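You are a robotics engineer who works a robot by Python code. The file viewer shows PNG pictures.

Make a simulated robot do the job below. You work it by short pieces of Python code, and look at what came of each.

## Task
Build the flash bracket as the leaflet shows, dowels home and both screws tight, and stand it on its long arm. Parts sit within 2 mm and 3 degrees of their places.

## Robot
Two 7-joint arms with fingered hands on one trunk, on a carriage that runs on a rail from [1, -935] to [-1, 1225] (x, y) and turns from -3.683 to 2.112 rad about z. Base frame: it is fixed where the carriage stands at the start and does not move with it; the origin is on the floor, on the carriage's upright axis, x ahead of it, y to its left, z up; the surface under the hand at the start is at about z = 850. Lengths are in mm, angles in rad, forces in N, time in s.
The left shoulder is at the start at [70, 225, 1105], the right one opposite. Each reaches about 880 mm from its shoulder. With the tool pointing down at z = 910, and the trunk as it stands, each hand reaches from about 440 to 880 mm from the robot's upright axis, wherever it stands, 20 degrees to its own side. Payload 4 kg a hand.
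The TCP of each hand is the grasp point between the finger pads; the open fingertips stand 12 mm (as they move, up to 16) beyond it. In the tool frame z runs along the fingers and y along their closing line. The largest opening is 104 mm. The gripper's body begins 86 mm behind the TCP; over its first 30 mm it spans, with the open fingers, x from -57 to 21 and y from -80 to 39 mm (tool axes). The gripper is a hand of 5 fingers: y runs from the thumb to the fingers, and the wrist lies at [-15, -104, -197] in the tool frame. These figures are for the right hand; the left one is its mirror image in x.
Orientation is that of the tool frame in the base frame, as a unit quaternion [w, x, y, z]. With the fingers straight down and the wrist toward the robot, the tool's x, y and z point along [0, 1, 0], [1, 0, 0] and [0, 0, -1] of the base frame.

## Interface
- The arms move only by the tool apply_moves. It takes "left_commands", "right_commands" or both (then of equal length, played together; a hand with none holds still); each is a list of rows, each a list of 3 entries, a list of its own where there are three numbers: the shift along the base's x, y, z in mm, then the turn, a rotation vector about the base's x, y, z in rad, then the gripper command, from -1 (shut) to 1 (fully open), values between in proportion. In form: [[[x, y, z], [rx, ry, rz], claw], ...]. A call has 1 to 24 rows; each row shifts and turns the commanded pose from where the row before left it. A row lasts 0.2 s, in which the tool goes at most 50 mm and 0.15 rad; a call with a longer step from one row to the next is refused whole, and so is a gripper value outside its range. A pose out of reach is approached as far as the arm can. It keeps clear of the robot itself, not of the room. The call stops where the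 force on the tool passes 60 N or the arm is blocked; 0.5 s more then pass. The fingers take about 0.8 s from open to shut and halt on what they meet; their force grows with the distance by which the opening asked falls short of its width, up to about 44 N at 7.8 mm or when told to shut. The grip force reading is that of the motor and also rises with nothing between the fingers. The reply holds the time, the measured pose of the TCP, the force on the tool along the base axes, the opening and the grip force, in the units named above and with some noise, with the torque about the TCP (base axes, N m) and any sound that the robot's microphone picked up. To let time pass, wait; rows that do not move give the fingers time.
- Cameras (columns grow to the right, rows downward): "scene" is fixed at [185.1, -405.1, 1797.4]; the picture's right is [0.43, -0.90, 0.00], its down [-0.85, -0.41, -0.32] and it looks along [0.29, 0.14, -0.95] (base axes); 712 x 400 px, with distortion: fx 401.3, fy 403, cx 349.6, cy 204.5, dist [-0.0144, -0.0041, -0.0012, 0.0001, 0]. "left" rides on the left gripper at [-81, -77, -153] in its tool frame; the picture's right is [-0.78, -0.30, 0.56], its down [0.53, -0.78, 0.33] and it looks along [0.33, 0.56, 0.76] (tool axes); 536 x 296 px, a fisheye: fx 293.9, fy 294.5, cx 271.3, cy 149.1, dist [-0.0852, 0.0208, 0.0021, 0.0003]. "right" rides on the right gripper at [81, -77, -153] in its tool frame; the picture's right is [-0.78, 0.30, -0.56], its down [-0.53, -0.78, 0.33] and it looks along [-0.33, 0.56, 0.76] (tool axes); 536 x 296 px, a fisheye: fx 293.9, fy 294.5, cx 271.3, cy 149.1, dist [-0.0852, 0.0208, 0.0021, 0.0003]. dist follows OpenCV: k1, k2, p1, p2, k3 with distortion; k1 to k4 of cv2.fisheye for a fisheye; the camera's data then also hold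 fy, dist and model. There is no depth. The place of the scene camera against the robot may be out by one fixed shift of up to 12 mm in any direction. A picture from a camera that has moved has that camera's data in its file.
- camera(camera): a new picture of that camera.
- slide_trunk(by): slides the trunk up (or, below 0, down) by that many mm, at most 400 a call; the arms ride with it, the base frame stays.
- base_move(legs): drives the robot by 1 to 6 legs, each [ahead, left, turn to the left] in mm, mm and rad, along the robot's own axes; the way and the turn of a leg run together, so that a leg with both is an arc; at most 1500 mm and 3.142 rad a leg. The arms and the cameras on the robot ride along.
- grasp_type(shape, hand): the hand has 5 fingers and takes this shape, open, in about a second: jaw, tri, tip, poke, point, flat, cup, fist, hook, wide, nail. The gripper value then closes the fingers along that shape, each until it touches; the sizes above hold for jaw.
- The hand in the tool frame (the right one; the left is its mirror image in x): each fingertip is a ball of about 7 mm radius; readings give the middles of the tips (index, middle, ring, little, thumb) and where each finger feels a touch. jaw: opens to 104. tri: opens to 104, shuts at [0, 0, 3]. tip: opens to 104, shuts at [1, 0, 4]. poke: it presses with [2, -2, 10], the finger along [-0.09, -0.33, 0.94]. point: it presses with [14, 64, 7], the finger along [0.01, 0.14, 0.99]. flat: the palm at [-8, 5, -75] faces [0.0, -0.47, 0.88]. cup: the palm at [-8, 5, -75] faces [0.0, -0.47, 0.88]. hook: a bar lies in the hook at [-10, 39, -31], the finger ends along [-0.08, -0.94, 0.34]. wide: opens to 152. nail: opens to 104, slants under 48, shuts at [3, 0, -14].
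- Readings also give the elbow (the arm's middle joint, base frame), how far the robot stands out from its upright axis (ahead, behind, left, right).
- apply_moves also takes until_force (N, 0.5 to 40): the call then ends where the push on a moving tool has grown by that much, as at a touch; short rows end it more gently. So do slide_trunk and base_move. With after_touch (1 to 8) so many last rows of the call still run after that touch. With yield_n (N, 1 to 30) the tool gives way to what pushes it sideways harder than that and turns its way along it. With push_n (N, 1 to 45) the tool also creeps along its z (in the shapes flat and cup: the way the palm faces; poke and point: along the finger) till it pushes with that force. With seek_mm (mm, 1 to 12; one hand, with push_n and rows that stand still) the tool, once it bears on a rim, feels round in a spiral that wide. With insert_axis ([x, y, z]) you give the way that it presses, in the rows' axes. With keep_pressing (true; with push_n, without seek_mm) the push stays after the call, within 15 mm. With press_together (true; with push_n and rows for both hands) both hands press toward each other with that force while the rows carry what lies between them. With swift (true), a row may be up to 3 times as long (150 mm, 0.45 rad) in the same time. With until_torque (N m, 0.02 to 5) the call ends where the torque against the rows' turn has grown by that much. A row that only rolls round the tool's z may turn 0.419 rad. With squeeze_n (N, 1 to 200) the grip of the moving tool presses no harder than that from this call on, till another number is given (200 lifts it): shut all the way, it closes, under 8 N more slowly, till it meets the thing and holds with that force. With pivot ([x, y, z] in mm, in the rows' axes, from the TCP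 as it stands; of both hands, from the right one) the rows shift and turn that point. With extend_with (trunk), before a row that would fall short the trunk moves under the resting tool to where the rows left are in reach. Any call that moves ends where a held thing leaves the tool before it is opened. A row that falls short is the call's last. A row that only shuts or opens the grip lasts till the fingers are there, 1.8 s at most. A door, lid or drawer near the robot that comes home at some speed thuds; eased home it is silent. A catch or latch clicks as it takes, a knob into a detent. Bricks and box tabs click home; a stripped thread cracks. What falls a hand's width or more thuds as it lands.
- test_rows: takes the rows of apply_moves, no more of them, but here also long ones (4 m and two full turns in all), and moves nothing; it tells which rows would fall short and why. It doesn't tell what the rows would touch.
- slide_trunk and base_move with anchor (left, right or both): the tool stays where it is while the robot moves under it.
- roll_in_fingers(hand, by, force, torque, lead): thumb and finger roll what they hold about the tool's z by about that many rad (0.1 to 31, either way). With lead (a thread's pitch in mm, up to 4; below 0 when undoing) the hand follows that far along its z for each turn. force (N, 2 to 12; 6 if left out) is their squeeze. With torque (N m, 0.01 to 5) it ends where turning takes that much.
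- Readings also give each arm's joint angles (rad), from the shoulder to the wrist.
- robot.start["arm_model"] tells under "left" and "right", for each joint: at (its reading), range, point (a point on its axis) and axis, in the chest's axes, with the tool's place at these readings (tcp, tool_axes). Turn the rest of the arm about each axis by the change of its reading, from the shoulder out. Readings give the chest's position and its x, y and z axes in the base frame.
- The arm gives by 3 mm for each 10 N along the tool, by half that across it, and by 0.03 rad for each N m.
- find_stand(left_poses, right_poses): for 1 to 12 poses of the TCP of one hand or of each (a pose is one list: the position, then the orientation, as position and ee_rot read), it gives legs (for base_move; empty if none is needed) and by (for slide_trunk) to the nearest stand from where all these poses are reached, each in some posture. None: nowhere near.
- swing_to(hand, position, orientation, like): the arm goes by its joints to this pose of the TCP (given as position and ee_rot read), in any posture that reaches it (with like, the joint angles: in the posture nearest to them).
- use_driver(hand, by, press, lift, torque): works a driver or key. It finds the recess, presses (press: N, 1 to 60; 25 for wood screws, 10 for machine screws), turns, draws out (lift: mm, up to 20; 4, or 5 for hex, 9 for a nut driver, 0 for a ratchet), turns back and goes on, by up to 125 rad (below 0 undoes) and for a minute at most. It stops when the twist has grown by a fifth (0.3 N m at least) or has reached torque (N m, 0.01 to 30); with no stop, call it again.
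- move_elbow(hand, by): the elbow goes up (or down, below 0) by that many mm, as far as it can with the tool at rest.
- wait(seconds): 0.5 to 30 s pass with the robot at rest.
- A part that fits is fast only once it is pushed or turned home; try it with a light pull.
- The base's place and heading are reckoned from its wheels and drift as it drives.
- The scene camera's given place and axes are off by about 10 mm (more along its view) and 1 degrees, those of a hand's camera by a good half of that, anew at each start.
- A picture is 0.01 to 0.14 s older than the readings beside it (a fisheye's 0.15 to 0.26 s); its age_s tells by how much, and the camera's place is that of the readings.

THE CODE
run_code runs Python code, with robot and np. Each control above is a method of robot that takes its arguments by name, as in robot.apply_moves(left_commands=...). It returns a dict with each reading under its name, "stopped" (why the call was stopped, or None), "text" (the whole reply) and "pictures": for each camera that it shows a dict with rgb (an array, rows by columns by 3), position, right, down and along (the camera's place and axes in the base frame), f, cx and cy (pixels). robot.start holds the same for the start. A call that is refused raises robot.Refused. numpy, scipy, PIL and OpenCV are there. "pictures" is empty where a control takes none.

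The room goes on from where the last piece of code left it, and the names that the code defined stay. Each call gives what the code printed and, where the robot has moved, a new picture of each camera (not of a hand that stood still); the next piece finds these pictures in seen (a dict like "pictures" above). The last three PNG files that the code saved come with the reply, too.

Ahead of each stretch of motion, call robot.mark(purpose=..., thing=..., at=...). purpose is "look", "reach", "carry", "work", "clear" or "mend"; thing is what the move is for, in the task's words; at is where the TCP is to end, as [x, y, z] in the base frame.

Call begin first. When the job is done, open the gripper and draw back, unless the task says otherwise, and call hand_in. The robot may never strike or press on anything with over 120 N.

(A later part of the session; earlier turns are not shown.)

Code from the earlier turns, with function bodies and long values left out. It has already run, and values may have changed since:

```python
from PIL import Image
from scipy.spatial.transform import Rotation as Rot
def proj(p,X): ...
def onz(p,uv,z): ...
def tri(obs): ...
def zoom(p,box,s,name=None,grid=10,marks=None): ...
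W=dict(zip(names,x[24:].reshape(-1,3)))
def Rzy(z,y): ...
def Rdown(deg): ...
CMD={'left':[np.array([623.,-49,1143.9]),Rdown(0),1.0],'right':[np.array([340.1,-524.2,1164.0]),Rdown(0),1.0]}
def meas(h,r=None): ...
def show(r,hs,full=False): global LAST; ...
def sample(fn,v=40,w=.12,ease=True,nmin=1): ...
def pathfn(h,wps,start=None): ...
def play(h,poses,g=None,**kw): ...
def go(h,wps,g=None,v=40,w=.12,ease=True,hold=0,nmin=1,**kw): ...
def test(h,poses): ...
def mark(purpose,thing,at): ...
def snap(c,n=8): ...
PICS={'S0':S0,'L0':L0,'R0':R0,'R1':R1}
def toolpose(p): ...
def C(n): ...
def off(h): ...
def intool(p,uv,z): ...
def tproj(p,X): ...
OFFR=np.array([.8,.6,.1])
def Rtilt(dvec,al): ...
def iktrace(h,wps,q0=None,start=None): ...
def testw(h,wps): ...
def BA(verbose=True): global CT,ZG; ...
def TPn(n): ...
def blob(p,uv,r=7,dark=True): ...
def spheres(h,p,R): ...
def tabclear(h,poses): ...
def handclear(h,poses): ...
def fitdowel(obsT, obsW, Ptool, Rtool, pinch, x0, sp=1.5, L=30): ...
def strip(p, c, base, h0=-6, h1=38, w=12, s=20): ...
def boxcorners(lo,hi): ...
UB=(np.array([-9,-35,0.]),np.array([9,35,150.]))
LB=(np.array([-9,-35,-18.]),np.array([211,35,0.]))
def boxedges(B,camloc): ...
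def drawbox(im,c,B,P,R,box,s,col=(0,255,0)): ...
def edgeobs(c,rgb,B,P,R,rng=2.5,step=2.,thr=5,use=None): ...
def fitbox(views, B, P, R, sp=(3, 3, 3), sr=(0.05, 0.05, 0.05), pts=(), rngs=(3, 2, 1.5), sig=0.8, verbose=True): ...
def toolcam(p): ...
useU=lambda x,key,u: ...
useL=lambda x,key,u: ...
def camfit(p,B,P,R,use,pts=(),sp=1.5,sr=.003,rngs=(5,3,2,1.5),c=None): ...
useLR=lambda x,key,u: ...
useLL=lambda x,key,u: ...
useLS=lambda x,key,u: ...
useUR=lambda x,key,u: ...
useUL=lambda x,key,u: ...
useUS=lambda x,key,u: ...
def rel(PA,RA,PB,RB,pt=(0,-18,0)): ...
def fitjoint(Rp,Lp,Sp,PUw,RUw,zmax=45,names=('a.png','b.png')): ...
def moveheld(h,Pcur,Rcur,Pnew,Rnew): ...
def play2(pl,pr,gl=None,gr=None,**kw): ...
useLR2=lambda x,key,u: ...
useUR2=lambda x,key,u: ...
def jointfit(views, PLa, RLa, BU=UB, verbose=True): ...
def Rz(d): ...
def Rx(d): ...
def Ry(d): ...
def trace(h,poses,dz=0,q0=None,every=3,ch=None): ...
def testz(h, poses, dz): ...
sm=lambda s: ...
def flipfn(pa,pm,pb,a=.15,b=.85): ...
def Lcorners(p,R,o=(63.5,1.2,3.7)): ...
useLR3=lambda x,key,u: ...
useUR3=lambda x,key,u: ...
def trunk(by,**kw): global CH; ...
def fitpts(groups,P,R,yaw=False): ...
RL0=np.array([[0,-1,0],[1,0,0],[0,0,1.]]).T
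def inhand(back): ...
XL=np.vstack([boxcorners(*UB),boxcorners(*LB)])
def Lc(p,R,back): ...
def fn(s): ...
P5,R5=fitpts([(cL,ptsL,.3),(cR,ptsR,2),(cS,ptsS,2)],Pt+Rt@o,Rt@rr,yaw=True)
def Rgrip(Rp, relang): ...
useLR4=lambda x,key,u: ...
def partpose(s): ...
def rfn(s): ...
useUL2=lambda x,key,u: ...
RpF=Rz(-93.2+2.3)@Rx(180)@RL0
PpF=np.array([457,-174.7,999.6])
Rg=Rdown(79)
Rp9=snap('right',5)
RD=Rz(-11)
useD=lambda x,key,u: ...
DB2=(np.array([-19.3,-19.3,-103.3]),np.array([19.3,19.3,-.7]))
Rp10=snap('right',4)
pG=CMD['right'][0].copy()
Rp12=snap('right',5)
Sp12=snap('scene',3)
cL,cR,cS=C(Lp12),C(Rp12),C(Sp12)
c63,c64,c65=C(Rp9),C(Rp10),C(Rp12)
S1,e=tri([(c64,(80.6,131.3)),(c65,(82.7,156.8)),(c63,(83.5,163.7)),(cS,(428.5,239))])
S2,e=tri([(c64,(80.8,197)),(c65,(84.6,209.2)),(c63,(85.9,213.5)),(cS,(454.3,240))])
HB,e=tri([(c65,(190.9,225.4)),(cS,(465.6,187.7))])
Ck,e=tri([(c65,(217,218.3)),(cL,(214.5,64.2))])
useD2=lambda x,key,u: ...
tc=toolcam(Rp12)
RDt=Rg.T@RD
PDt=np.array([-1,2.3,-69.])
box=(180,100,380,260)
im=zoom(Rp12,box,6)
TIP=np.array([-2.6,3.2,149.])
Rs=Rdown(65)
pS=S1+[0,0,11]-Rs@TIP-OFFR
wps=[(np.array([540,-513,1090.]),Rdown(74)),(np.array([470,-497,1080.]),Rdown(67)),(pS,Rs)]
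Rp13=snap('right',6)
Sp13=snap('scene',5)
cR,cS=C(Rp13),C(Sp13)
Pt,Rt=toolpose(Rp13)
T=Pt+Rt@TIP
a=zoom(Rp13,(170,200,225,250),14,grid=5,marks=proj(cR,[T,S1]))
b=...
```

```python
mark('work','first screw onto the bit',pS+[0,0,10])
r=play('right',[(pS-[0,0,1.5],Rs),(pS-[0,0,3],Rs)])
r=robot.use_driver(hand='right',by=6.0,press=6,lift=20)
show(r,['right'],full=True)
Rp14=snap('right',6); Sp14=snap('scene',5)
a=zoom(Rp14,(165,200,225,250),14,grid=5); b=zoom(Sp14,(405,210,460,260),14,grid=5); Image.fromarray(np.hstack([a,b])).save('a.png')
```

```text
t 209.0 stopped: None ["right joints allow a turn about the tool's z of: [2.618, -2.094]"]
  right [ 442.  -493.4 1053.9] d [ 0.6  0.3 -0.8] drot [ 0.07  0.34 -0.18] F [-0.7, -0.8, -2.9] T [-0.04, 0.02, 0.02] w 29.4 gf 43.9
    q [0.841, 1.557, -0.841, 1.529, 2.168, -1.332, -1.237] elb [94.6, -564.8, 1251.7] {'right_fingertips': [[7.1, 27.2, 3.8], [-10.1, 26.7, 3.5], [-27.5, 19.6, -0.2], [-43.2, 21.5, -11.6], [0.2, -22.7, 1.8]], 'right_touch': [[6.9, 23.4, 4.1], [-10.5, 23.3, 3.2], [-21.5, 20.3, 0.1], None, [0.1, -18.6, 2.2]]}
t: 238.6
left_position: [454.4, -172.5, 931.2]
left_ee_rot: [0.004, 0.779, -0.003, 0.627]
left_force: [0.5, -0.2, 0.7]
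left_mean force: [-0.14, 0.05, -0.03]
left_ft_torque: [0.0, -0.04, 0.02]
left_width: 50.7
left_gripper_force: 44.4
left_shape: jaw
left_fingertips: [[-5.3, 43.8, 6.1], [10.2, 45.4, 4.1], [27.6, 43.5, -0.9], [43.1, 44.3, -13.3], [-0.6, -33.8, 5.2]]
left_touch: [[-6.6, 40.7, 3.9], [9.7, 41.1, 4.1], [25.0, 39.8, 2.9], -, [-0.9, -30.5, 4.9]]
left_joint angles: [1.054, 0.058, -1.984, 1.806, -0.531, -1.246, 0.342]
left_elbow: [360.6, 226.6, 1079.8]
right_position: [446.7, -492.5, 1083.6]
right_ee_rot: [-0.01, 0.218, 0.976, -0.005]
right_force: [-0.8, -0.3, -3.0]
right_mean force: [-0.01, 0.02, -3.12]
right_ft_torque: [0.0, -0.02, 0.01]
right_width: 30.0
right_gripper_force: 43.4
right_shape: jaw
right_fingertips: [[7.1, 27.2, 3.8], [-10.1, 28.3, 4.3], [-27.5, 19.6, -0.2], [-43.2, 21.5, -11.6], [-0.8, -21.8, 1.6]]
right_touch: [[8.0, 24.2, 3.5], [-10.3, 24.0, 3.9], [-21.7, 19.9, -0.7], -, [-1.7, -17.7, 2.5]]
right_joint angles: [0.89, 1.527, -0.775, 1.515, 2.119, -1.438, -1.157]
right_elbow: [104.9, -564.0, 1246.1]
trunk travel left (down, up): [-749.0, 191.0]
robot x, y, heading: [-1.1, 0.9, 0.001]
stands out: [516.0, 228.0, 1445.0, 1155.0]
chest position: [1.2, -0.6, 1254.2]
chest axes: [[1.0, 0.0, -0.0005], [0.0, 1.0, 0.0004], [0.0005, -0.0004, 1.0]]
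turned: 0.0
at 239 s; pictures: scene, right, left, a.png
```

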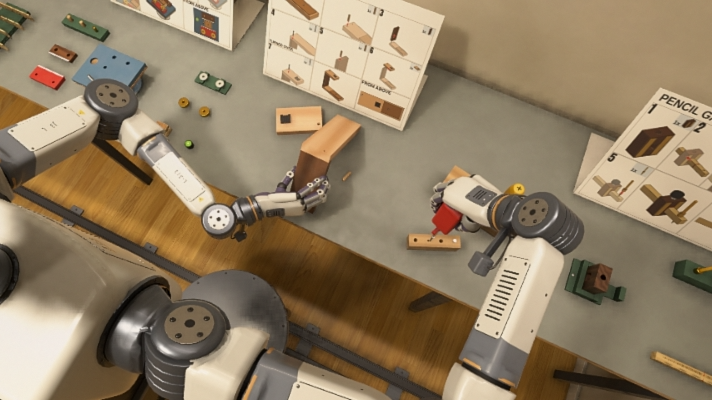

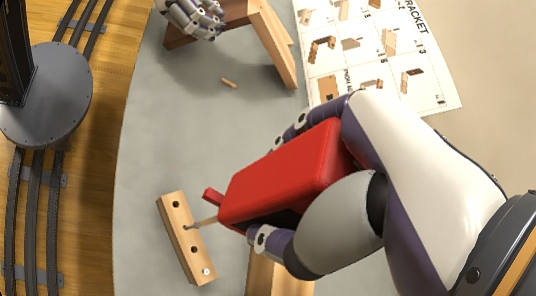

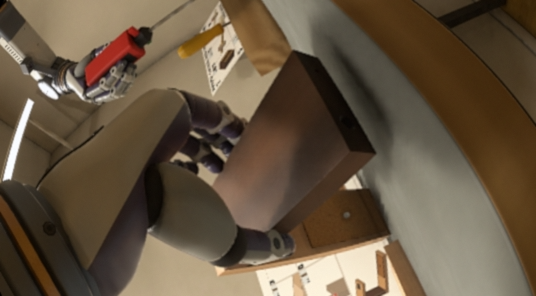

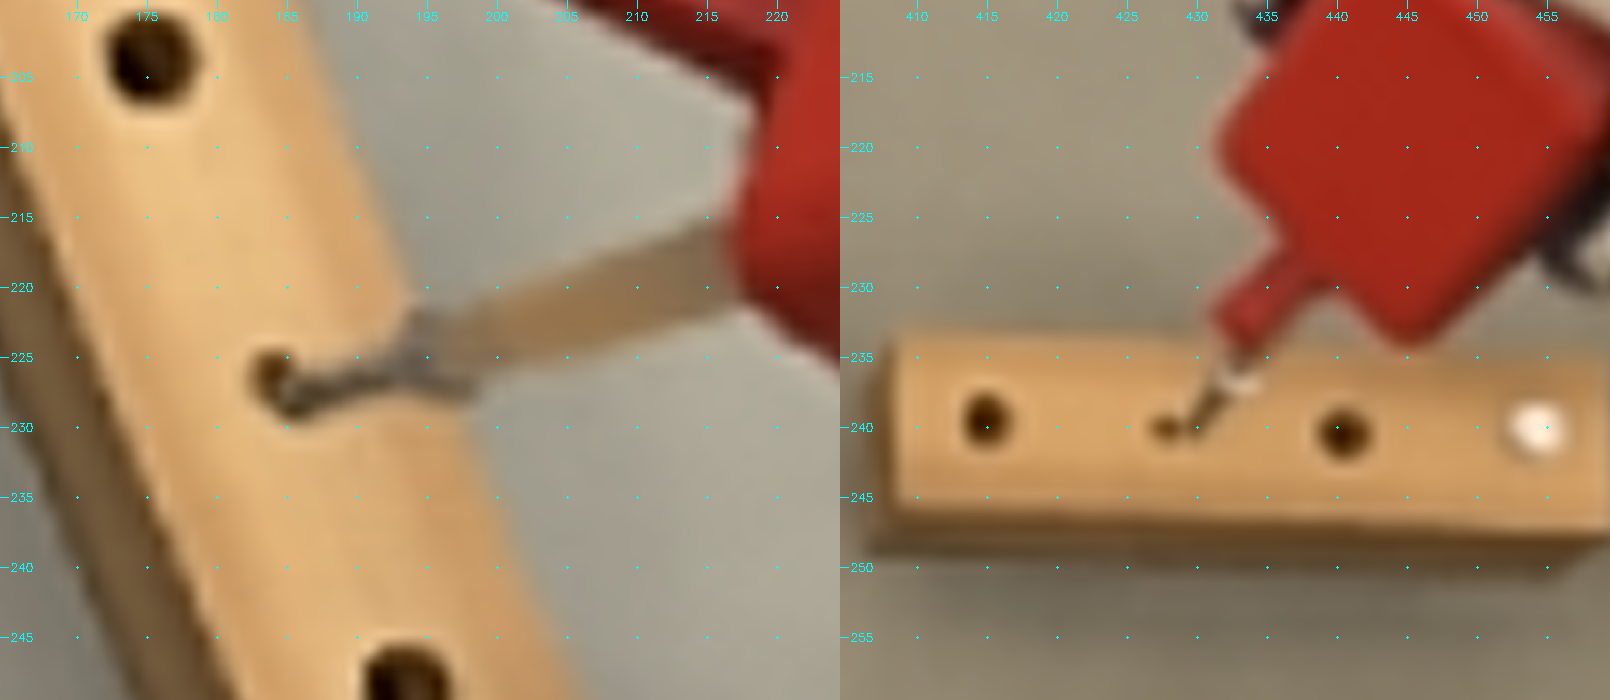

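```python
CMD['right'][0]=meas('right',r)[0]-OFFR*[1,0,0]+[0,0,.8]; CMD['right'][1]=meas('right',r)[1]; CMD['right'][2]=-1.0
print(CMD['right'],np.degrees(Rot.from_matrix(CMD['right'][1]@Rs.T).as_rotvec()))
Lp14=snap('left',4)
PICS['R66']=Rp14; PICS['L66']=Lp14; PICS['S66']=Sp14
im=zoom(Lp14,(200,40,410,290),4); Image.fromarray((255*(im/255.)**.6).astype(np.uint8)).save('a.png'); zoom(Rp14,(150,0,320,100),8,'b.png'); zoom(Sp14,(270,100,380,220),9,'c.png')
```

```text
[array([ 445.9, -492.5, 1084.4]), array([[-0.905,  0.425, -0.022],
       [ 0.426,  0.905, -0.005],
       [ 0.017, -0.014, -1.   ]]), -1.0] [-0.311  1.243 -0.182]
at 239 s; pictures: a.png, b.png, c.png
```

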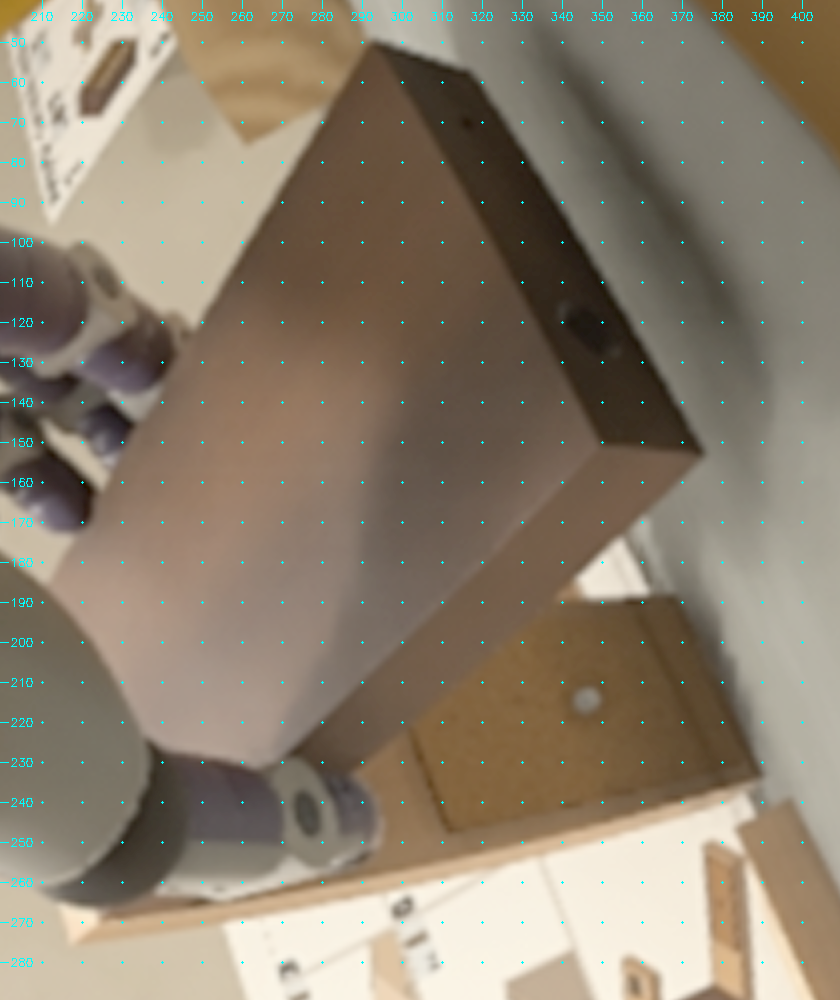

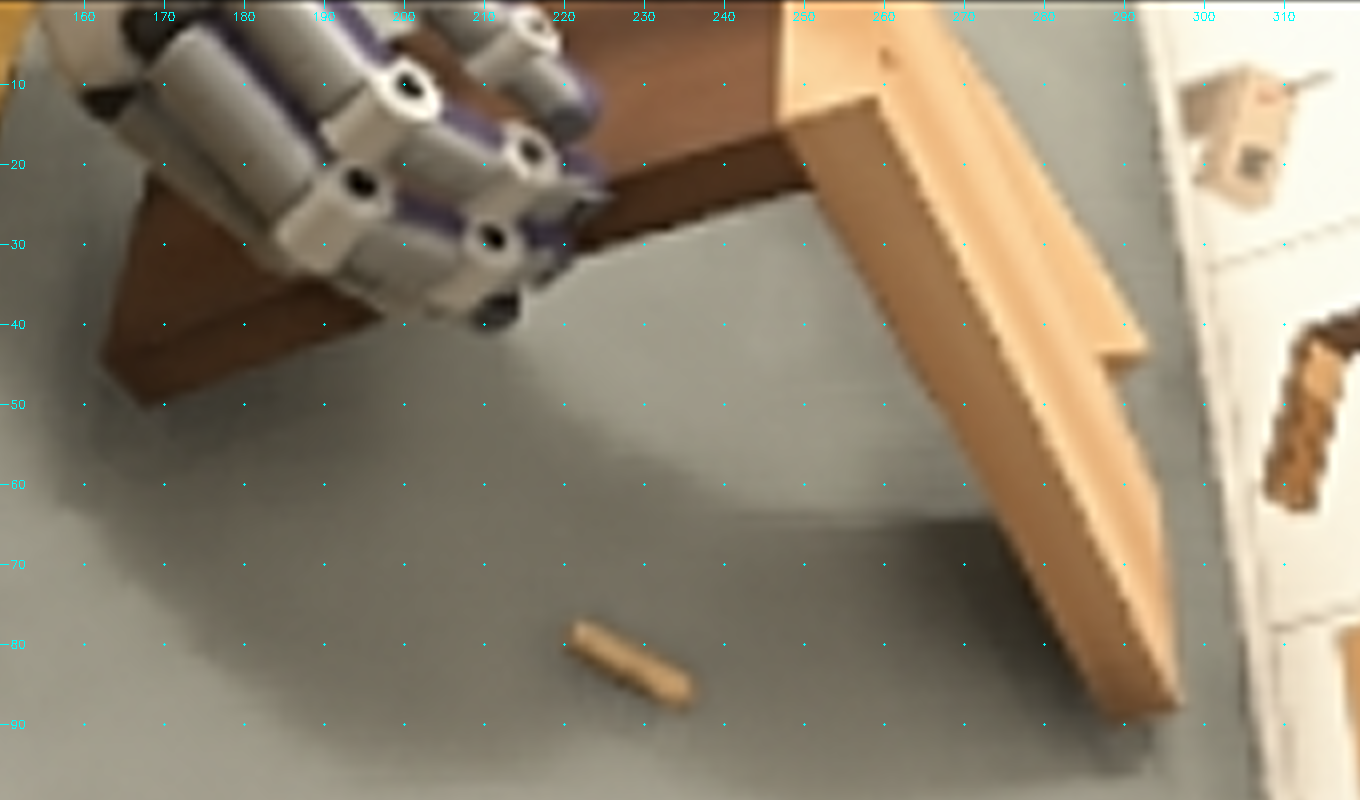

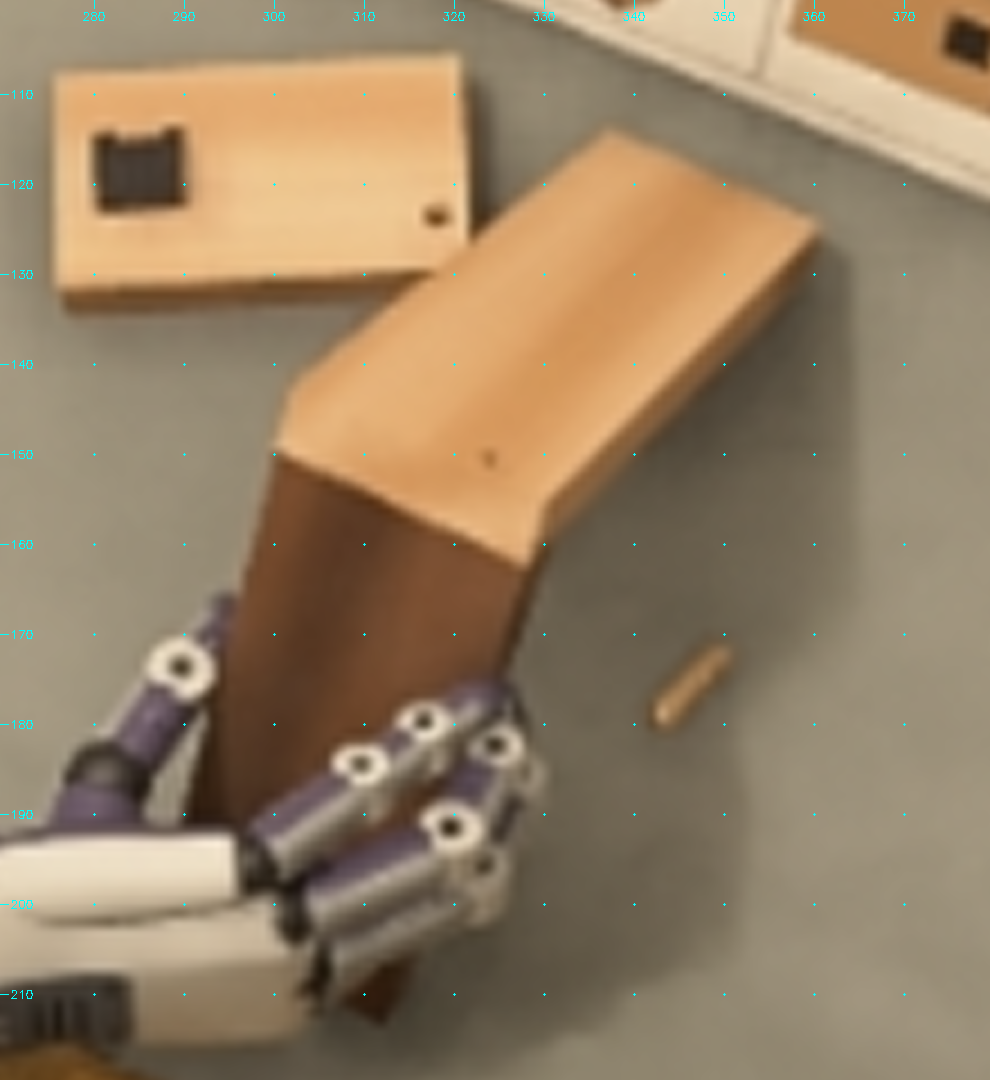

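```python
cL,cR,cS=C(Lp14),C(Rp14),C(Sp14)
ptsL=[((-9,35,150),(293,50)),((9,35,150),(317,57.5)),((-9,-35,150),(349.5,150)),((9,-35,150),(375.3,152.5)),((-9,-35,-18),(216.5,275.5)),((211,-35,0),(390,233)),((211,35,0),(367.5,188))]
ptsR=[((-9,35,150),(162,44)),((9,35,150),(167.7,50.3)),((-9,35,0),(247,15)),((-9,35,-18),(259,11.5)),((211,35,-18),(297,87.7)),((211,35,0),(288,89.5))]
ptsS=[((211,-35,-18),(337.5,113.7)),((211,35,-18),(361,124.7)),((-9,-35,0),(300,149.7)),((-9,35,0),(328.2,162.7)),((-9,-35,-18),(302,142.5))]
P9,R9=fitpts([(cL,ptsL,.5),(cR,ptsR,2),(cS,ptsS,2)],P5,R5,yaw=True)
print(P9,R9); print((P9+XL@R9.T)[[5,7,13,15]].round(1))
Pt,Rt=toolpose(Lp14); pv=((Pt+Rt@np.array([0,4,4.]))-P9)@R9; print('pivot in part',pv)
# rest pose on the table: tip line stays, foot comes down
yaw=np.degrees(np.arctan2(R9[1,0],R9[0,0])); tilt=np.degrees(np.arctan2(150,202)); print(yaw,tilt,np.degrees(np.arcsin(-R9[2,0])))
RA=Rz(yaw)@Ry(tilt)@Rz(-90)@Rx(180)@RL0
tipc=P9+R9@np.array([211,0,0.]); tipc[2]=849.6; PA=tipc-RA@np.array([211,0,0.]); print(PA,(PA+RA@pv)-(P9+R9@pv))
def RgripL(Rp,relang): return Rzy(Rp@Ry(relang)@np.array([0,0,1.]),Rp[:,1])
for sh in (-130,-160):
  for relang in (10,14):
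    Rb=RgripL(RA,relang); pb=PA+RA@np.array([80,0,-9.])-Rb@np.array([0,4,2.2])
    Q=RpF@RA.T; pe=PpF+Q@(pb-PA); Re=Q@Rb
    print(sh,relang); trace('left',[(pb+[0,0,40],Rb),(pb,Rb),(pe,Re)],ch=np.array([0,sh,1255.]),q0=np.array([1.1,.5,-1.0,1.,1.8,-1.6,-1.]),every=1)
```

```text
rms 0.96 yaw 1.8 cam offs [ 0.3 -0.2  0.3 -3.2  2.6 -2.5 -2.2  0.5 -1.5]
[ 494.968 -180.282  982.54 ] [[ 0.782  0.007 -0.623]
 [ 0.019 -1.     0.012]
 [-0.623 -0.021 -0.782]]
[[ 408.3 -143.3  860.4]
 [ 408.8 -213.3  858.9]
 [ 659.7 -141.4  851.9]
 [ 660.2 -211.3  850.4]]
pivot in part [ 3.585 -1.743 63.227]
1.3648679981826857 36.596628909439175 38.526686959355175
[ 490.636 -180.385  975.393] [-2.573 -1.776 -8.404]
-130 10
[ 561. -175.  977.] q [ 1.2   0.08 -1.08  0.81  1.77 -1.53 -0.76] err 0.0 elb [ 391.  106. 1141.] wr [ 660.  -68. 1147.]
[ 561. -175.  937.] q [ 1.16  0.06 -1.1   0.74  1.75 -1.5  -0.84] err 0.0 elb [ 386.   96. 1127.] wr [ 660.  -68. 1107.]
[ 537. -172. 1011.] q [ 1.09  0.36 -1.07  1.64  1.29 -1.25 -0.55] err 0.0 elb [ 363.  197. 1114.] wr [ 519.  -67. 1208.]
-130 14
[ 561. -175.  977.] q [ 1.19  0.12 -1.08  0.92  1.72 -1.48 -0.74] err 0.0 elb [ 388.  119. 1136.] wr [ 648.  -68. 1153.]
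[ 561. -175.  937.] q [ 1.14  0.1  -1.1   0.86  1.71 -1.44 -0.81] err 0.0 elb [ 383.  112. 1121.] wr [ 648.  -68. 1113.]
[ 537. -172. 1011.] q [ 1.08  0.37 -1.07  1.7   1.22 -1.22 -0.54] err 0.0 elb [ 359.  202. 1110.] wr [ 505.  -67. 1206.]
-160 10
[ 561. -175.  977.] q [ 1.18  0.15 -1.07  0.88  1.77 -1.55 -0.77] err 0.0 elb [ 387.  100. 1136.] wr [ 660.  -68. 1147.]
[ 561. -175.  937.] q [ 1.14  0.13 -1.08  0.8   1.75 -1.52 -0.84] err 0.0 elb [ 382.   91. 1122.] wr [ 660.  -68. 1107.]
[ 537. -172. 1011.] q [ 1.07  0.43 -1.03  1.68  1.32 -1.26 -0.59] err 0.0 elb [ 353.  190. 1112.] wr [ 519.  -67. 1208.]
-160 14
[ 561. -175.  977.] q [ 1.17  0.19 -1.07  0.98  1.74 -1.5  -0.75] err 0.0 elb [ 384.  113. 1133.] wr [ 648.  -68. 1153.]
[ 561. -175.  937.] q [ 1.13  0.17 -1.09  0.91  1.72 -1.47 -0.82] err 0.0 elb [ 379.  106. 1118.] wr [ 648.  -68. 1113.]
[ 537. -172. 1011.] q [ 1.06  0.44 -1.04  1.74  1.26 -1.23 -0.58] err 0.0 elb [ 349.  196. 1109.] wr [ 505.  -67. 1206.]
at 239 s; pictures: none, as the robot has not moved
```

```python
pl0,Rl0=CMD['left'][:2]
pl1=pl0+[-2.5,-1.0,-8.5]
psl=[(pl0+(pl1-pl0)*s,Rl0) for s in (.15,.35,.55,.75,.9,1)]
pr0=CMD['right'][0]; pW=np.array([450,-390,1215.])
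psr=sample(pathfn('right',[(pr0+[0,4,45],Rs),(pW,Rs)]),26,.1)
n=max(len(psr),11); gl=[-1]*7+[1.0]*(n-7)
mark('mend','long arm with upright, set at rest for a better hold',pl1)
r=play2(psl,psr+[psr[-1]]*(n-len(psr)),gl=gl)
r=robot.base_move(legs=[[0,-140,0]],anchor='both'); show(r,['left','right'])
print([l for l in r['text'].split('\n') if l.startswith(('robot x','chest','trunk'))])
Rp15=snap('right',4); Lp15=snap('left',4); Sp15=snap('scene',4)
cL,cR,cS=C(Lp15),C(Rp15),C(Sp15)
box=(200,40,420,296); im=zoom(Lp15,box,4); drawbox(im,cL,LB,PA,RA,box,4); drawbox(im,cL,UB,PA,RA,box,4,(255,0,255)); Image.fromarray((255*(im/255.)**.6).astype(np.uint8)).save('a.png')
box=(130,20,290,160); im=zoom(Rp15,box,8); drawbox(im,cR,LB,PA,RA,box,8); drawbox(im,cR,UB,PA,RA,box,8,(255,0,255)); Image.fromarray(im).save('b.png')
zoom(Rp15,(165,205,225,245),14,'c.png',grid=5)
```

```text
t 241.3 stopped: None ["left joints allow a turn about the tool's z of: [1.396, -1.396]", "right joints allow a turn about the tool's z of: [1.92, -0.873]"]
  left [ 453.  -173.3  923.5] d [ 1.7  0.3 -0.2] drot [-0.14  0.34  0.34] F [-0.3, -0.2, -0.2] T [0.03, 0.0, -0.01] w 99.0 gf 0.0
    q [1.037, 0.052, -1.993, 1.789, -0.548, -1.243, 0.351] elb [360.2, 223.4, 1076.1] {'left_mean force': [-0.09, 0.09, 0.2], 'left_fingertips': [[-6.9, 59.6, 2.5], [11.0, 60.3, 4.6], [26.7, 59.8, -0.2], [42.8, 56.8, -19.1], [-0.4, -60.0, 1.0]]}
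  right [ 450.9 -390.3 1214.2] d [ 0.9 -0.3 -0.8] drot [ 0.14  0.09 -0.18] F [-0.2, -0.5, -3.1] T [-0.02, 0.02, 0.05] w 30.0 gf 44.2
    q [1.169, 1.333, -0.592, 1.696, 2.005, -1.676, -0.656] elb [161.8, -551.3, 1234.2] {'right_mean force': [-0.08, 0.03, -2.97], 'right_fingertips': [[7.1, 27.2, 3.8], [-10.1, 28.3, 4.3], [-27.5, 19.6, -0.2], [-43.2, 21.5, -11.6], [-0.8, -21.8, 1.6]], 'right_touch': [[6.6, 23.9, 4.2], [-9.4, 24.2, 4.2], [-21.7, 19.9, -0.3], None, [-0.8, -18.1, 1.5]]}
t 244.8 stopped: None []
  left [ 452.5 -173.1  923.4] d [ 1.2  0.5 -0.3] drot [-0.14  0.34  0.34] F [-0.8, 1.0, 0.2] T [0.03, -0.01, 0.0] w 99.0 gf 0.0
    q [1.103, 0.45, -2.107, 2.086, -0.733, -1.199, 0.445] elb [343.0, 214.4, 1102.1] {'left_fingertips': [[-6.5, 58.1, 3.0], [11.0, 60.3, 4.6], [27.8, 59.4, -0.4], [42.8, 56.8, -19.1], [-0.4, -60.0, 1.0]]}
  right [ 450.4 -390.8 1214.2] d [ 0.4 -0.8 -0.8] drot [ 0.14  0.09 -0.18] F [-0.1, 0.5, -3.2] T [0.01, 0.02, 0.02] w 30.0 gf 43.8
    q [1.276, 1.115, -0.675, 1.951, 1.881, -1.576, -0.255] elb [227.4, -664.9, 1221.3] {'right_fingertips': [[7.1, 27.2, 3.8], [-10.1, 28.3, 4.3], [-27.5, 19.6, -0.2], [-43.2, 21.5, -11.6], [-0.8, -21.8, 1.6]], 'right_touch': [[7.3, 23.8, 3.9], [-9.7, 24.1, 4.1], [-22.4, 19.6, -0.3], None, [-1.3, -17.9, 2.2]]}
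['trunk travel left (down, up): [-749.0, 191.0]', 'robot x, y, heading: [-0.1, -141.8, 0.001]', 'chest position: [-1.1, -139.6, 1253.6]', 'chest axes: [[1.0, 0.0001, -0.0002], [-0.0001, 1.0, -0.0002], [0.0002, 0.0002, 1.0]]']
at 245 s; pictures: scene, right, left, a.png, b.png, c.png
```

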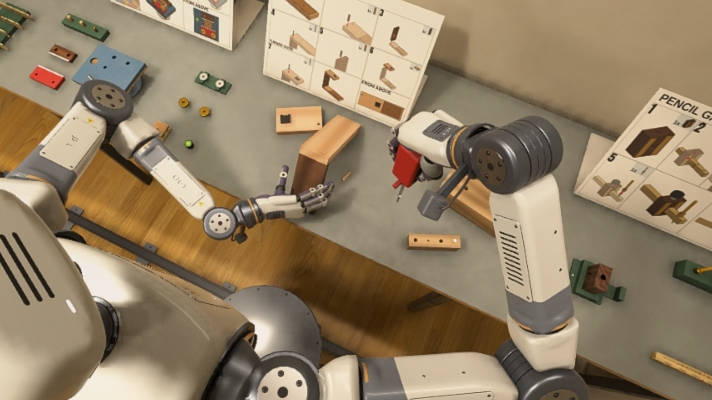

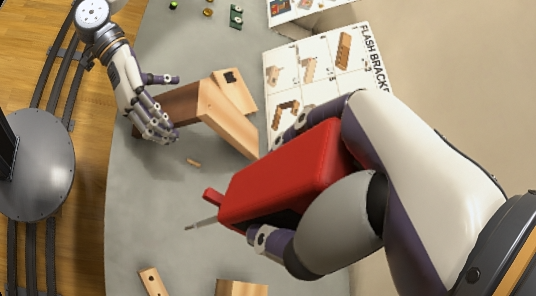

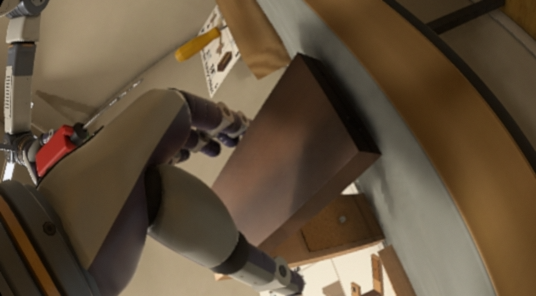

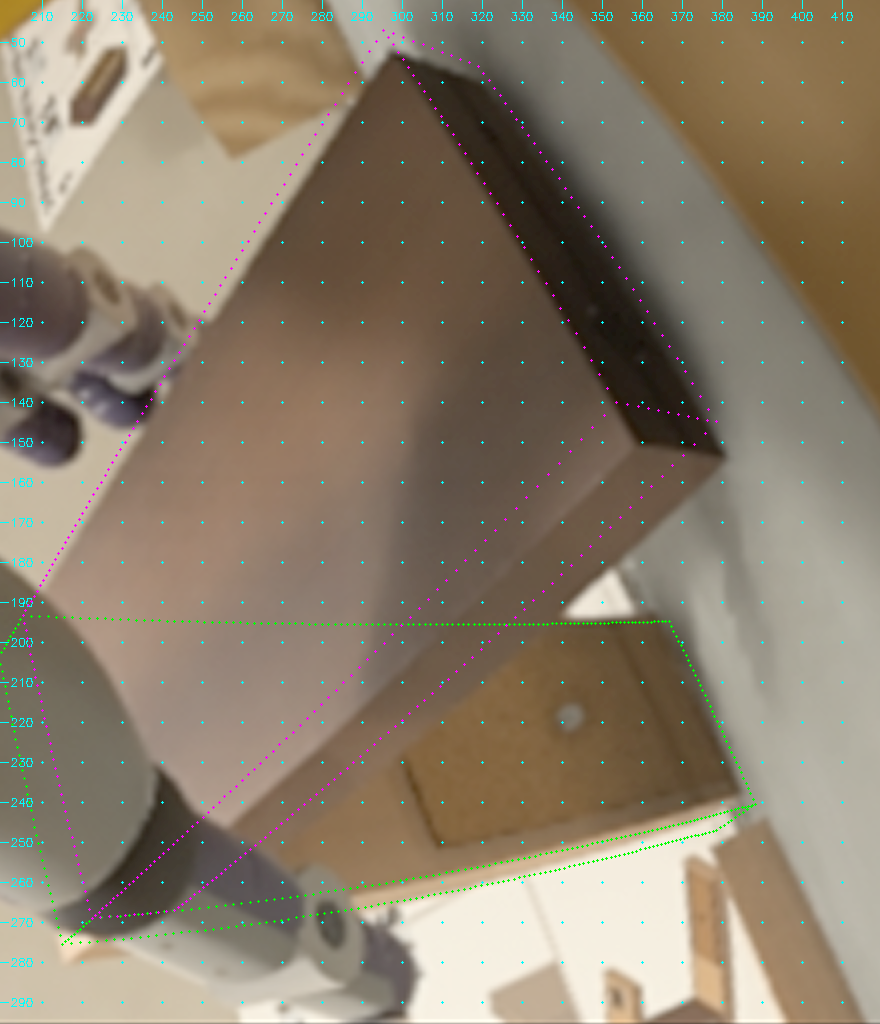

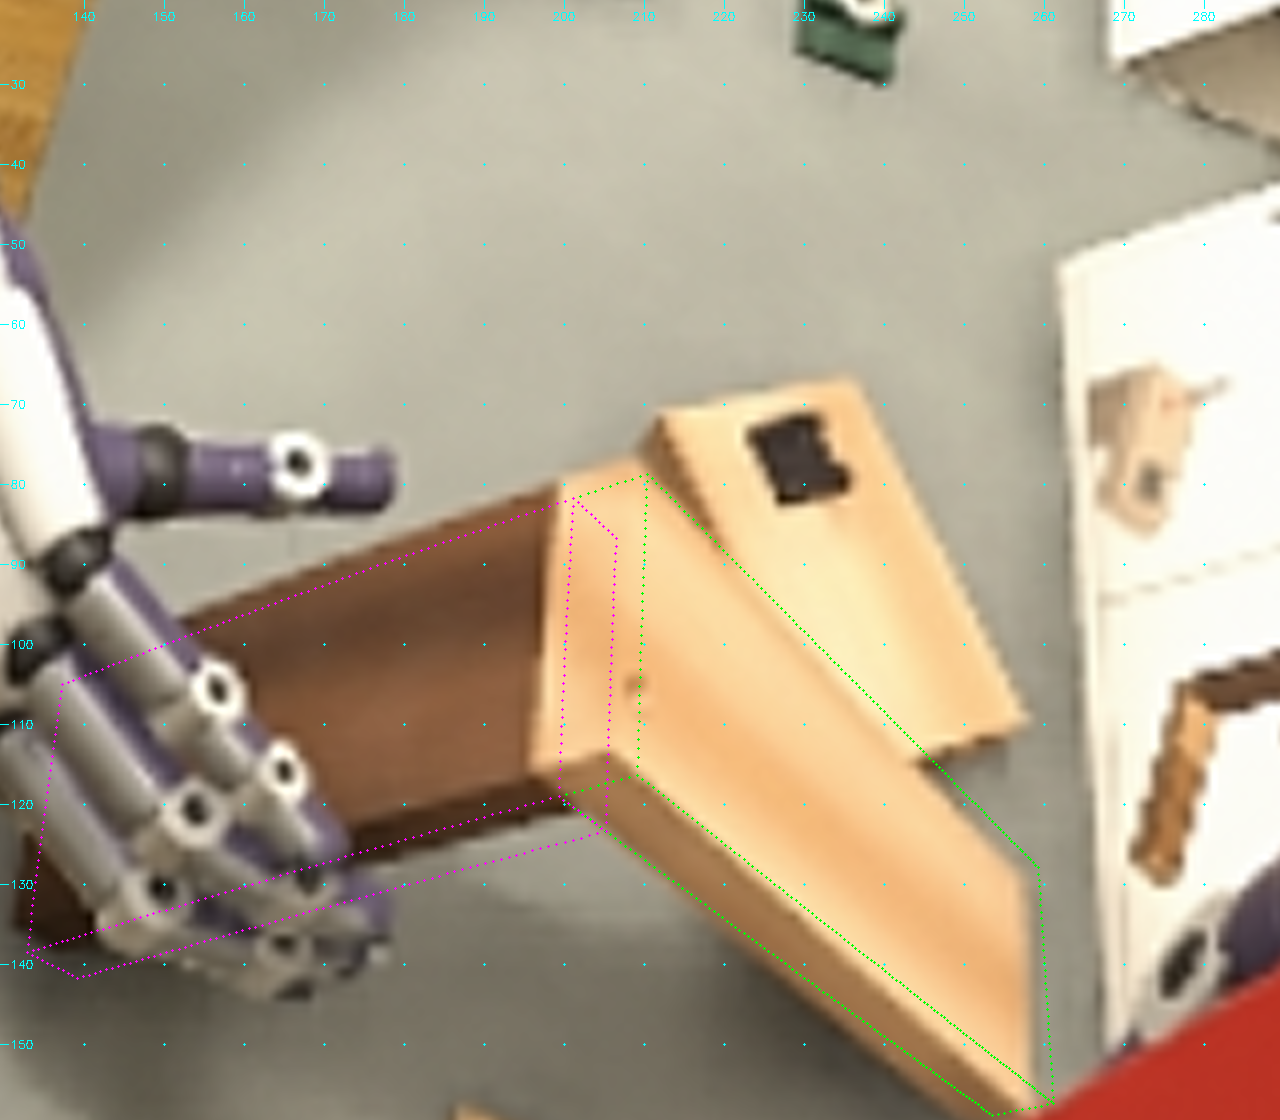

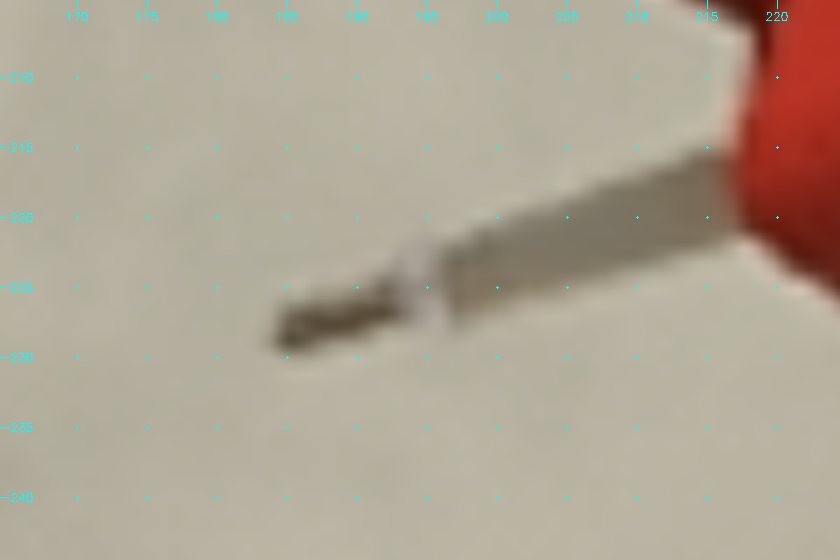

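```python
PICS['R67']=Rp15; PICS['L67']=Lp15; PICS['S67']=Sp15
print('short arm in right cam', onz(cR,[(212.3,71.3),(236.5,66.8),(258.3,109.3)],866.9).round(1), W['Sc4'],W['Sc1'],W['Sc2'])
ptsL=[((-9,35,150),(297,52.5)),((-9,-35,150),(359,150)),((9,-35,150),(381,153)),((-9,-35,-18),(214.5,279.5)),((211,-35,0),(385,237.5))]
ptsR=[((-9,35,0),(195.5,115.7)),((-9,35,-18),(205.7,113.5)),((-9,-35,0),(199.5,79.7)),((211,-35,-18),(257.7,128.5)),((-9,35,150),(131,135.5))]
im=zoom(Lp15,(60,60,160,150),12,'a.png',grid=5); zoom(Sp15,(280,105,375,215),10,'b.png',grid=5); zoom(Sp15,(380,160,430,215),16,'c.png',grid=5)
Pa,Ra=fitpts([(cL,ptsL,1),(cR,ptsR,1)],PA,RA,yaw=True); print(Pa,Ra,(Pa+XL@Ra.T)[[5,7,13,15]].round(1))
```

```text
short arm in right cam [[547.4 -25.9 866.9]
 [609.5   8.4 866.9]
 [667.3 -95.1 866.9]] [550.361 -24.569 866.857] [612.265  10.299 866.907] [671.053 -95.92  866.829]
rms 1.16 yaw 0.95 cam offs [ 2.2 -0.7  1.  -2.2  0.7 -1. ]
[ 487.999 -176.749  975.83 ] [[ 0.809  0.001 -0.588]
 [-0.004 -1.    -0.007]
 [-0.588  0.009 -0.809]] [[ 407.1 -142.9  848.9]
 [ 407.1 -212.9  849.5]
 [ 658.7 -142.7  851.5]
 [ 658.7 -212.7  852.1]]
at 245 s; pictures: a.png, b.png, c.png
```

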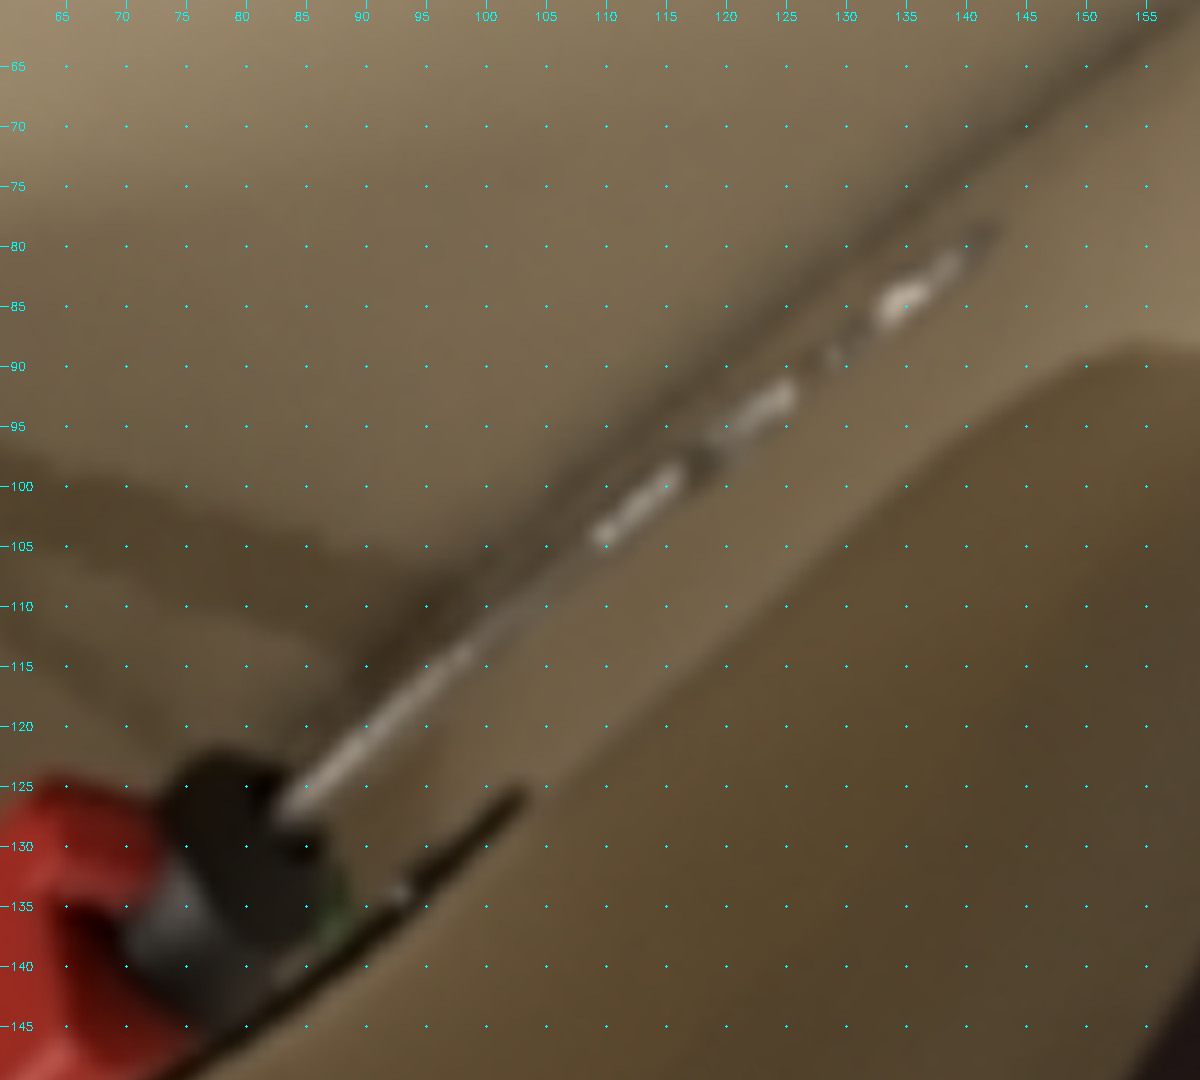

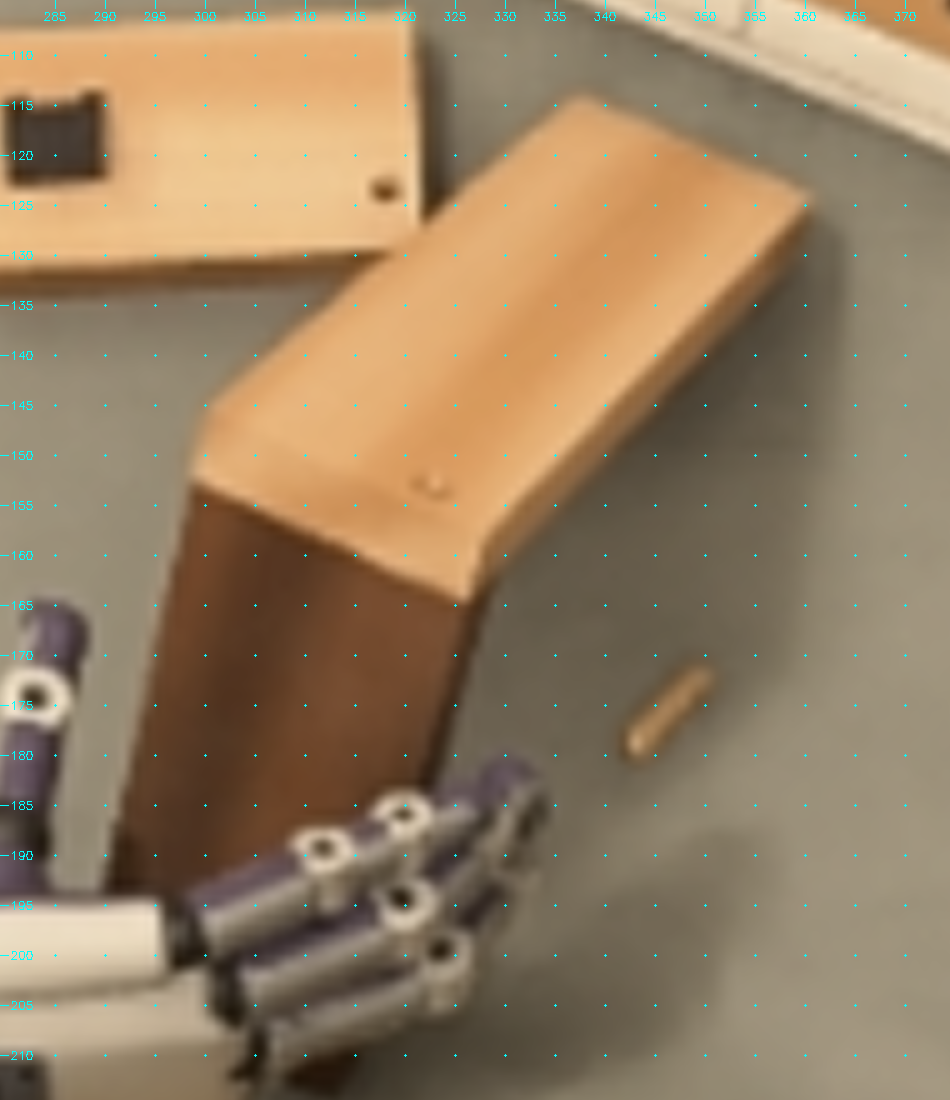

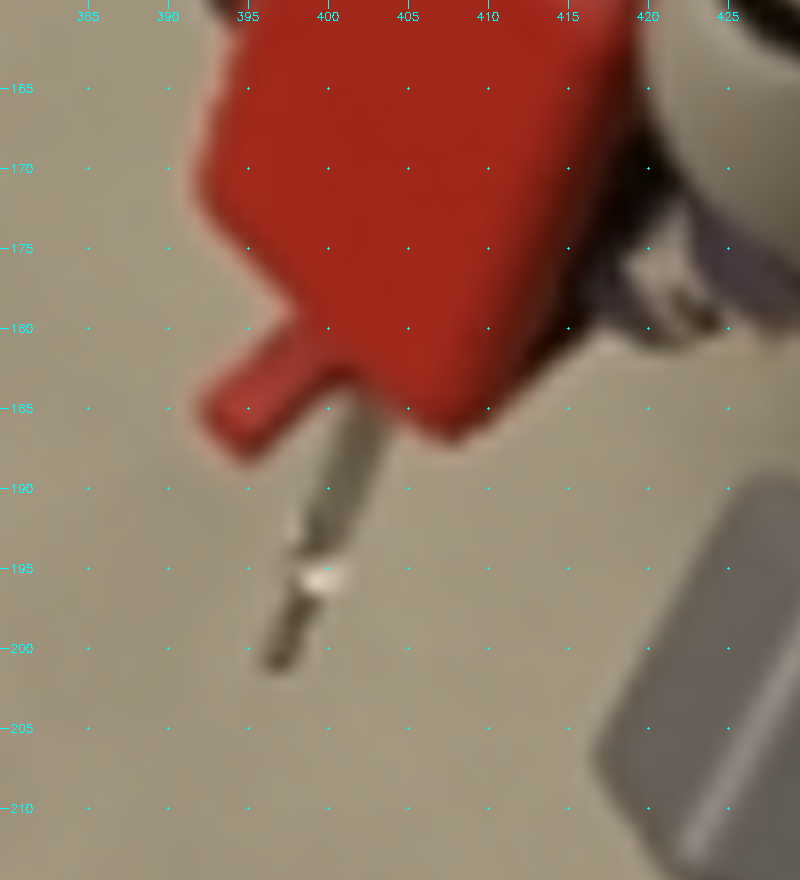

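```python
Pt,Rt=toolpose(Rp15)
for nm,uL,uR,uS in (('tip',(143.5,77.3),(184.3,228.2),(396.7,200.8)),('head',(118,98),(195.3,224.8),(399.3,195.3))):
    X,e=tri([(cL,uL),(cR,uR)]); X2,e2=tri([(cL,uL),(cR,uR),(cS,uS)]); print(nm,((X-Pt)@Rt).round(1),e,((X2-Pt)@Rt).round(1),e2)
print(intool(Rp15,[(184.3,228.2)],188),intool(Rp15,[(195.3,224.8)],148))
CHEST=np.array([-1,-140,1254.])
RA=Ry(36.6)@Rz(-90)@Rx(180)@RL0; PA=np.array([490,-177.3,975.6])
Rb=RgripL(RA,10); pb=PA+RA@np.array([80,0,-9.])-Rb@np.array([0,4,2.2])-[.8,0,-.6]
pl0,Rl0=CMD['left'][:2]
def Rmid(deg): return Rzy([np.cos(np.radians(deg)),0,-np.sin(np.radians(deg))],[0,-1,0])
wps=[(np.array([478,-174,972.]),Rmid(48)),(np.array([520,-174,972.]),Rmid(85)),(pb,Rb)]
psl=sample(pathfn('left',wps),40,.135); print(len(psl),pb)
G=np.array([[x,0,-18] for x in range(-9,211,4)]+[[-9,0,z] for z in range(-18,150,4)],float)
for p,R in psl:
    t=(PA+G@RA.T-p)@R; m=(t[:,0]>-30)&(t[:,0]<64); print(round(t[m,2].min()) if m.any() else None,end=' ')
print(); trace('left',psl,ch=CHEST); test('left',psl); print('hands',handclear('left',psl))
```

```text
tip [ -2.4   2.4 190.5] [array([-0.1, -0.5]), array([ 0.5, -0.3])] [ -3.7   2.  189.6] [array([-0.1, -0.1]), array([1.4, 0.5]), array([-0.6,  0.6])]
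head [ -1.4   2.5 143.6] [array([-0.3, -1.5]), array([ 1.5, -1.2])] [ -2.    1.2 143. ] [array([-0.5, -2.1]), array([1.7, 0.1]), array([-0.7, -0.6])]
[[ -1.474   1.23  188.   ]] [[ -1.607   1.646 148.   ]]
16 [ 559.776 -173.3    937.695]
-17 -9 -3 2 -3 -10 -17 -23 -26 -27 -25 -16 -14 -12 -12 -12 
[ 453. -174.  930.] q [ 1.14  0.46 -2.09  2.12 -0.65 -1.17  0.44] err 0.0 elb [ 348.  221. 1114.] wr [268. -67. 997.]
[ 468. -174.  965.] q [ 1.39  0.5  -1.97  2.21 -0.02 -0.97  0.44] err 0.0 elb [ 369.  233. 1192.] wr [ 319.  -69. 1095.]
[ 488. -174.  972.] q [ 1.64  0.48 -2.    2.05  0.64 -0.63  0.34] err 0.0 elb [ 378.  227. 1269.] wr [ 398.  -70. 1148.]
[ 514. -174.  972.] q [ 1.65  0.44 -1.93  1.72  1.7  -0.58 -0.43] err 0.0 elb [ 384.  213. 1273.] wr [ 495.  -70. 1169.]
[ 541. -174.  960.] q [ 1.46  0.32 -1.72  1.24  2.15 -1.   -0.8 ] err 0.0 elb [ 396.  172. 1215.] wr [ 597.  -69. 1149.]
[ 560. -173.  938.] q [ 1.36  0.11 -1.66  0.74  2.31 -1.33 -0.96] err 0.0 elb [ 401.  103. 1181.] wr [ 661.  -69. 1107.]
every row is in reach
left fingertips at the last pose, as now bent (base frame): [[553.0, -231.0, 937.0], [568.0, -233.0, 929.0], [584.0, -232.0, 925.0], [607.0, -230.0, 935.0], [560.0, -113.0, 937.0]]
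hands 225
at 245 s; pictures: scene
```

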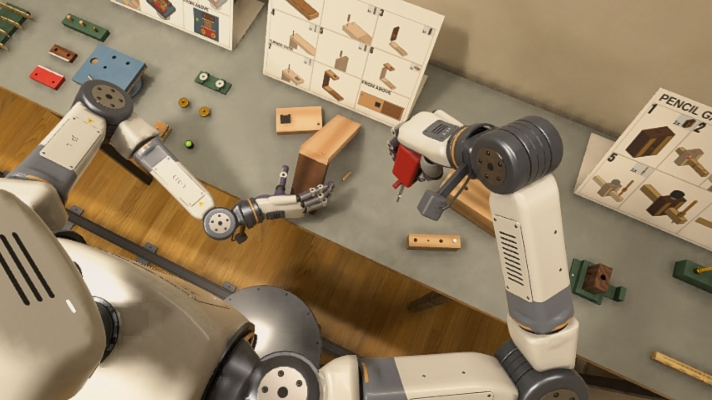

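```python
STIP=np.array([-2.5,2.3,190.5])
mark('mend','long arm, for a steady hold while screwing',pb)
r=play('left',psl,g=1.0)
Lp16=snap('left',5); Rp16=snap('right',4); Sp16=snap('scene',3)
cL,cR,cS=C(Lp16),C(Rp16),C(Sp16)
box=(200,30,480,296); im=zoom(Lp16,box,4); drawbox(im,cL,LB,PA,RA,box,4); drawbox(im,cL,UB,PA,RA,box,4,(255,0,255)); Image.fromarray(im).save('a.png')
box=(120,50,280,170); im=zoom(Rp16,box,8); drawbox(im,cR,LB,PA,RA,box,8); drawbox(im,cR,UB,PA,RA,box,8,(255,0,255)); Image.fromarray(im).save('b.png')
Pt,Rt=toolpose(Lp16); print(((Pt+np.array(r['left_fingertips'])@Rt.T-PA)@RA).round(1))
```

```text
t 248.4 stopped: None ["left joints allow a turn about the tool's z of: [0.175, -2.443]"]
  left [ 559.1 -173.3  936.7] d [-0.7 -0.  -1. ] drot [ 0.42  0.47 -0.22] F [0.7, -0.5, 0.8] T [0.0, 0.05, -0.01] w 99.0 gf 0.1
    q [1.401, 0.103, -1.777, 0.738, 2.424, -1.309, -0.991] elb [407.3, 100.4, 1193.3] {'left_fingertips': [[-6.5, 58.1, 3.0], [10.1, 60.0, 4.1], [27.8, 59.4, -0.4], [42.8, 56.8, -19.1], [-0.4, -60.0, 1.0]]}
[[ 72.6  54.9  -5.6]
 [ 89.2  56.8  -7.3]
 [105.9  56.2 -14.6]
 [117.6  53.7 -35.6]
 [ 78.2 -63.2  -9.3]]
at 248 s; pictures: scene, left, a.png, b.png
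```

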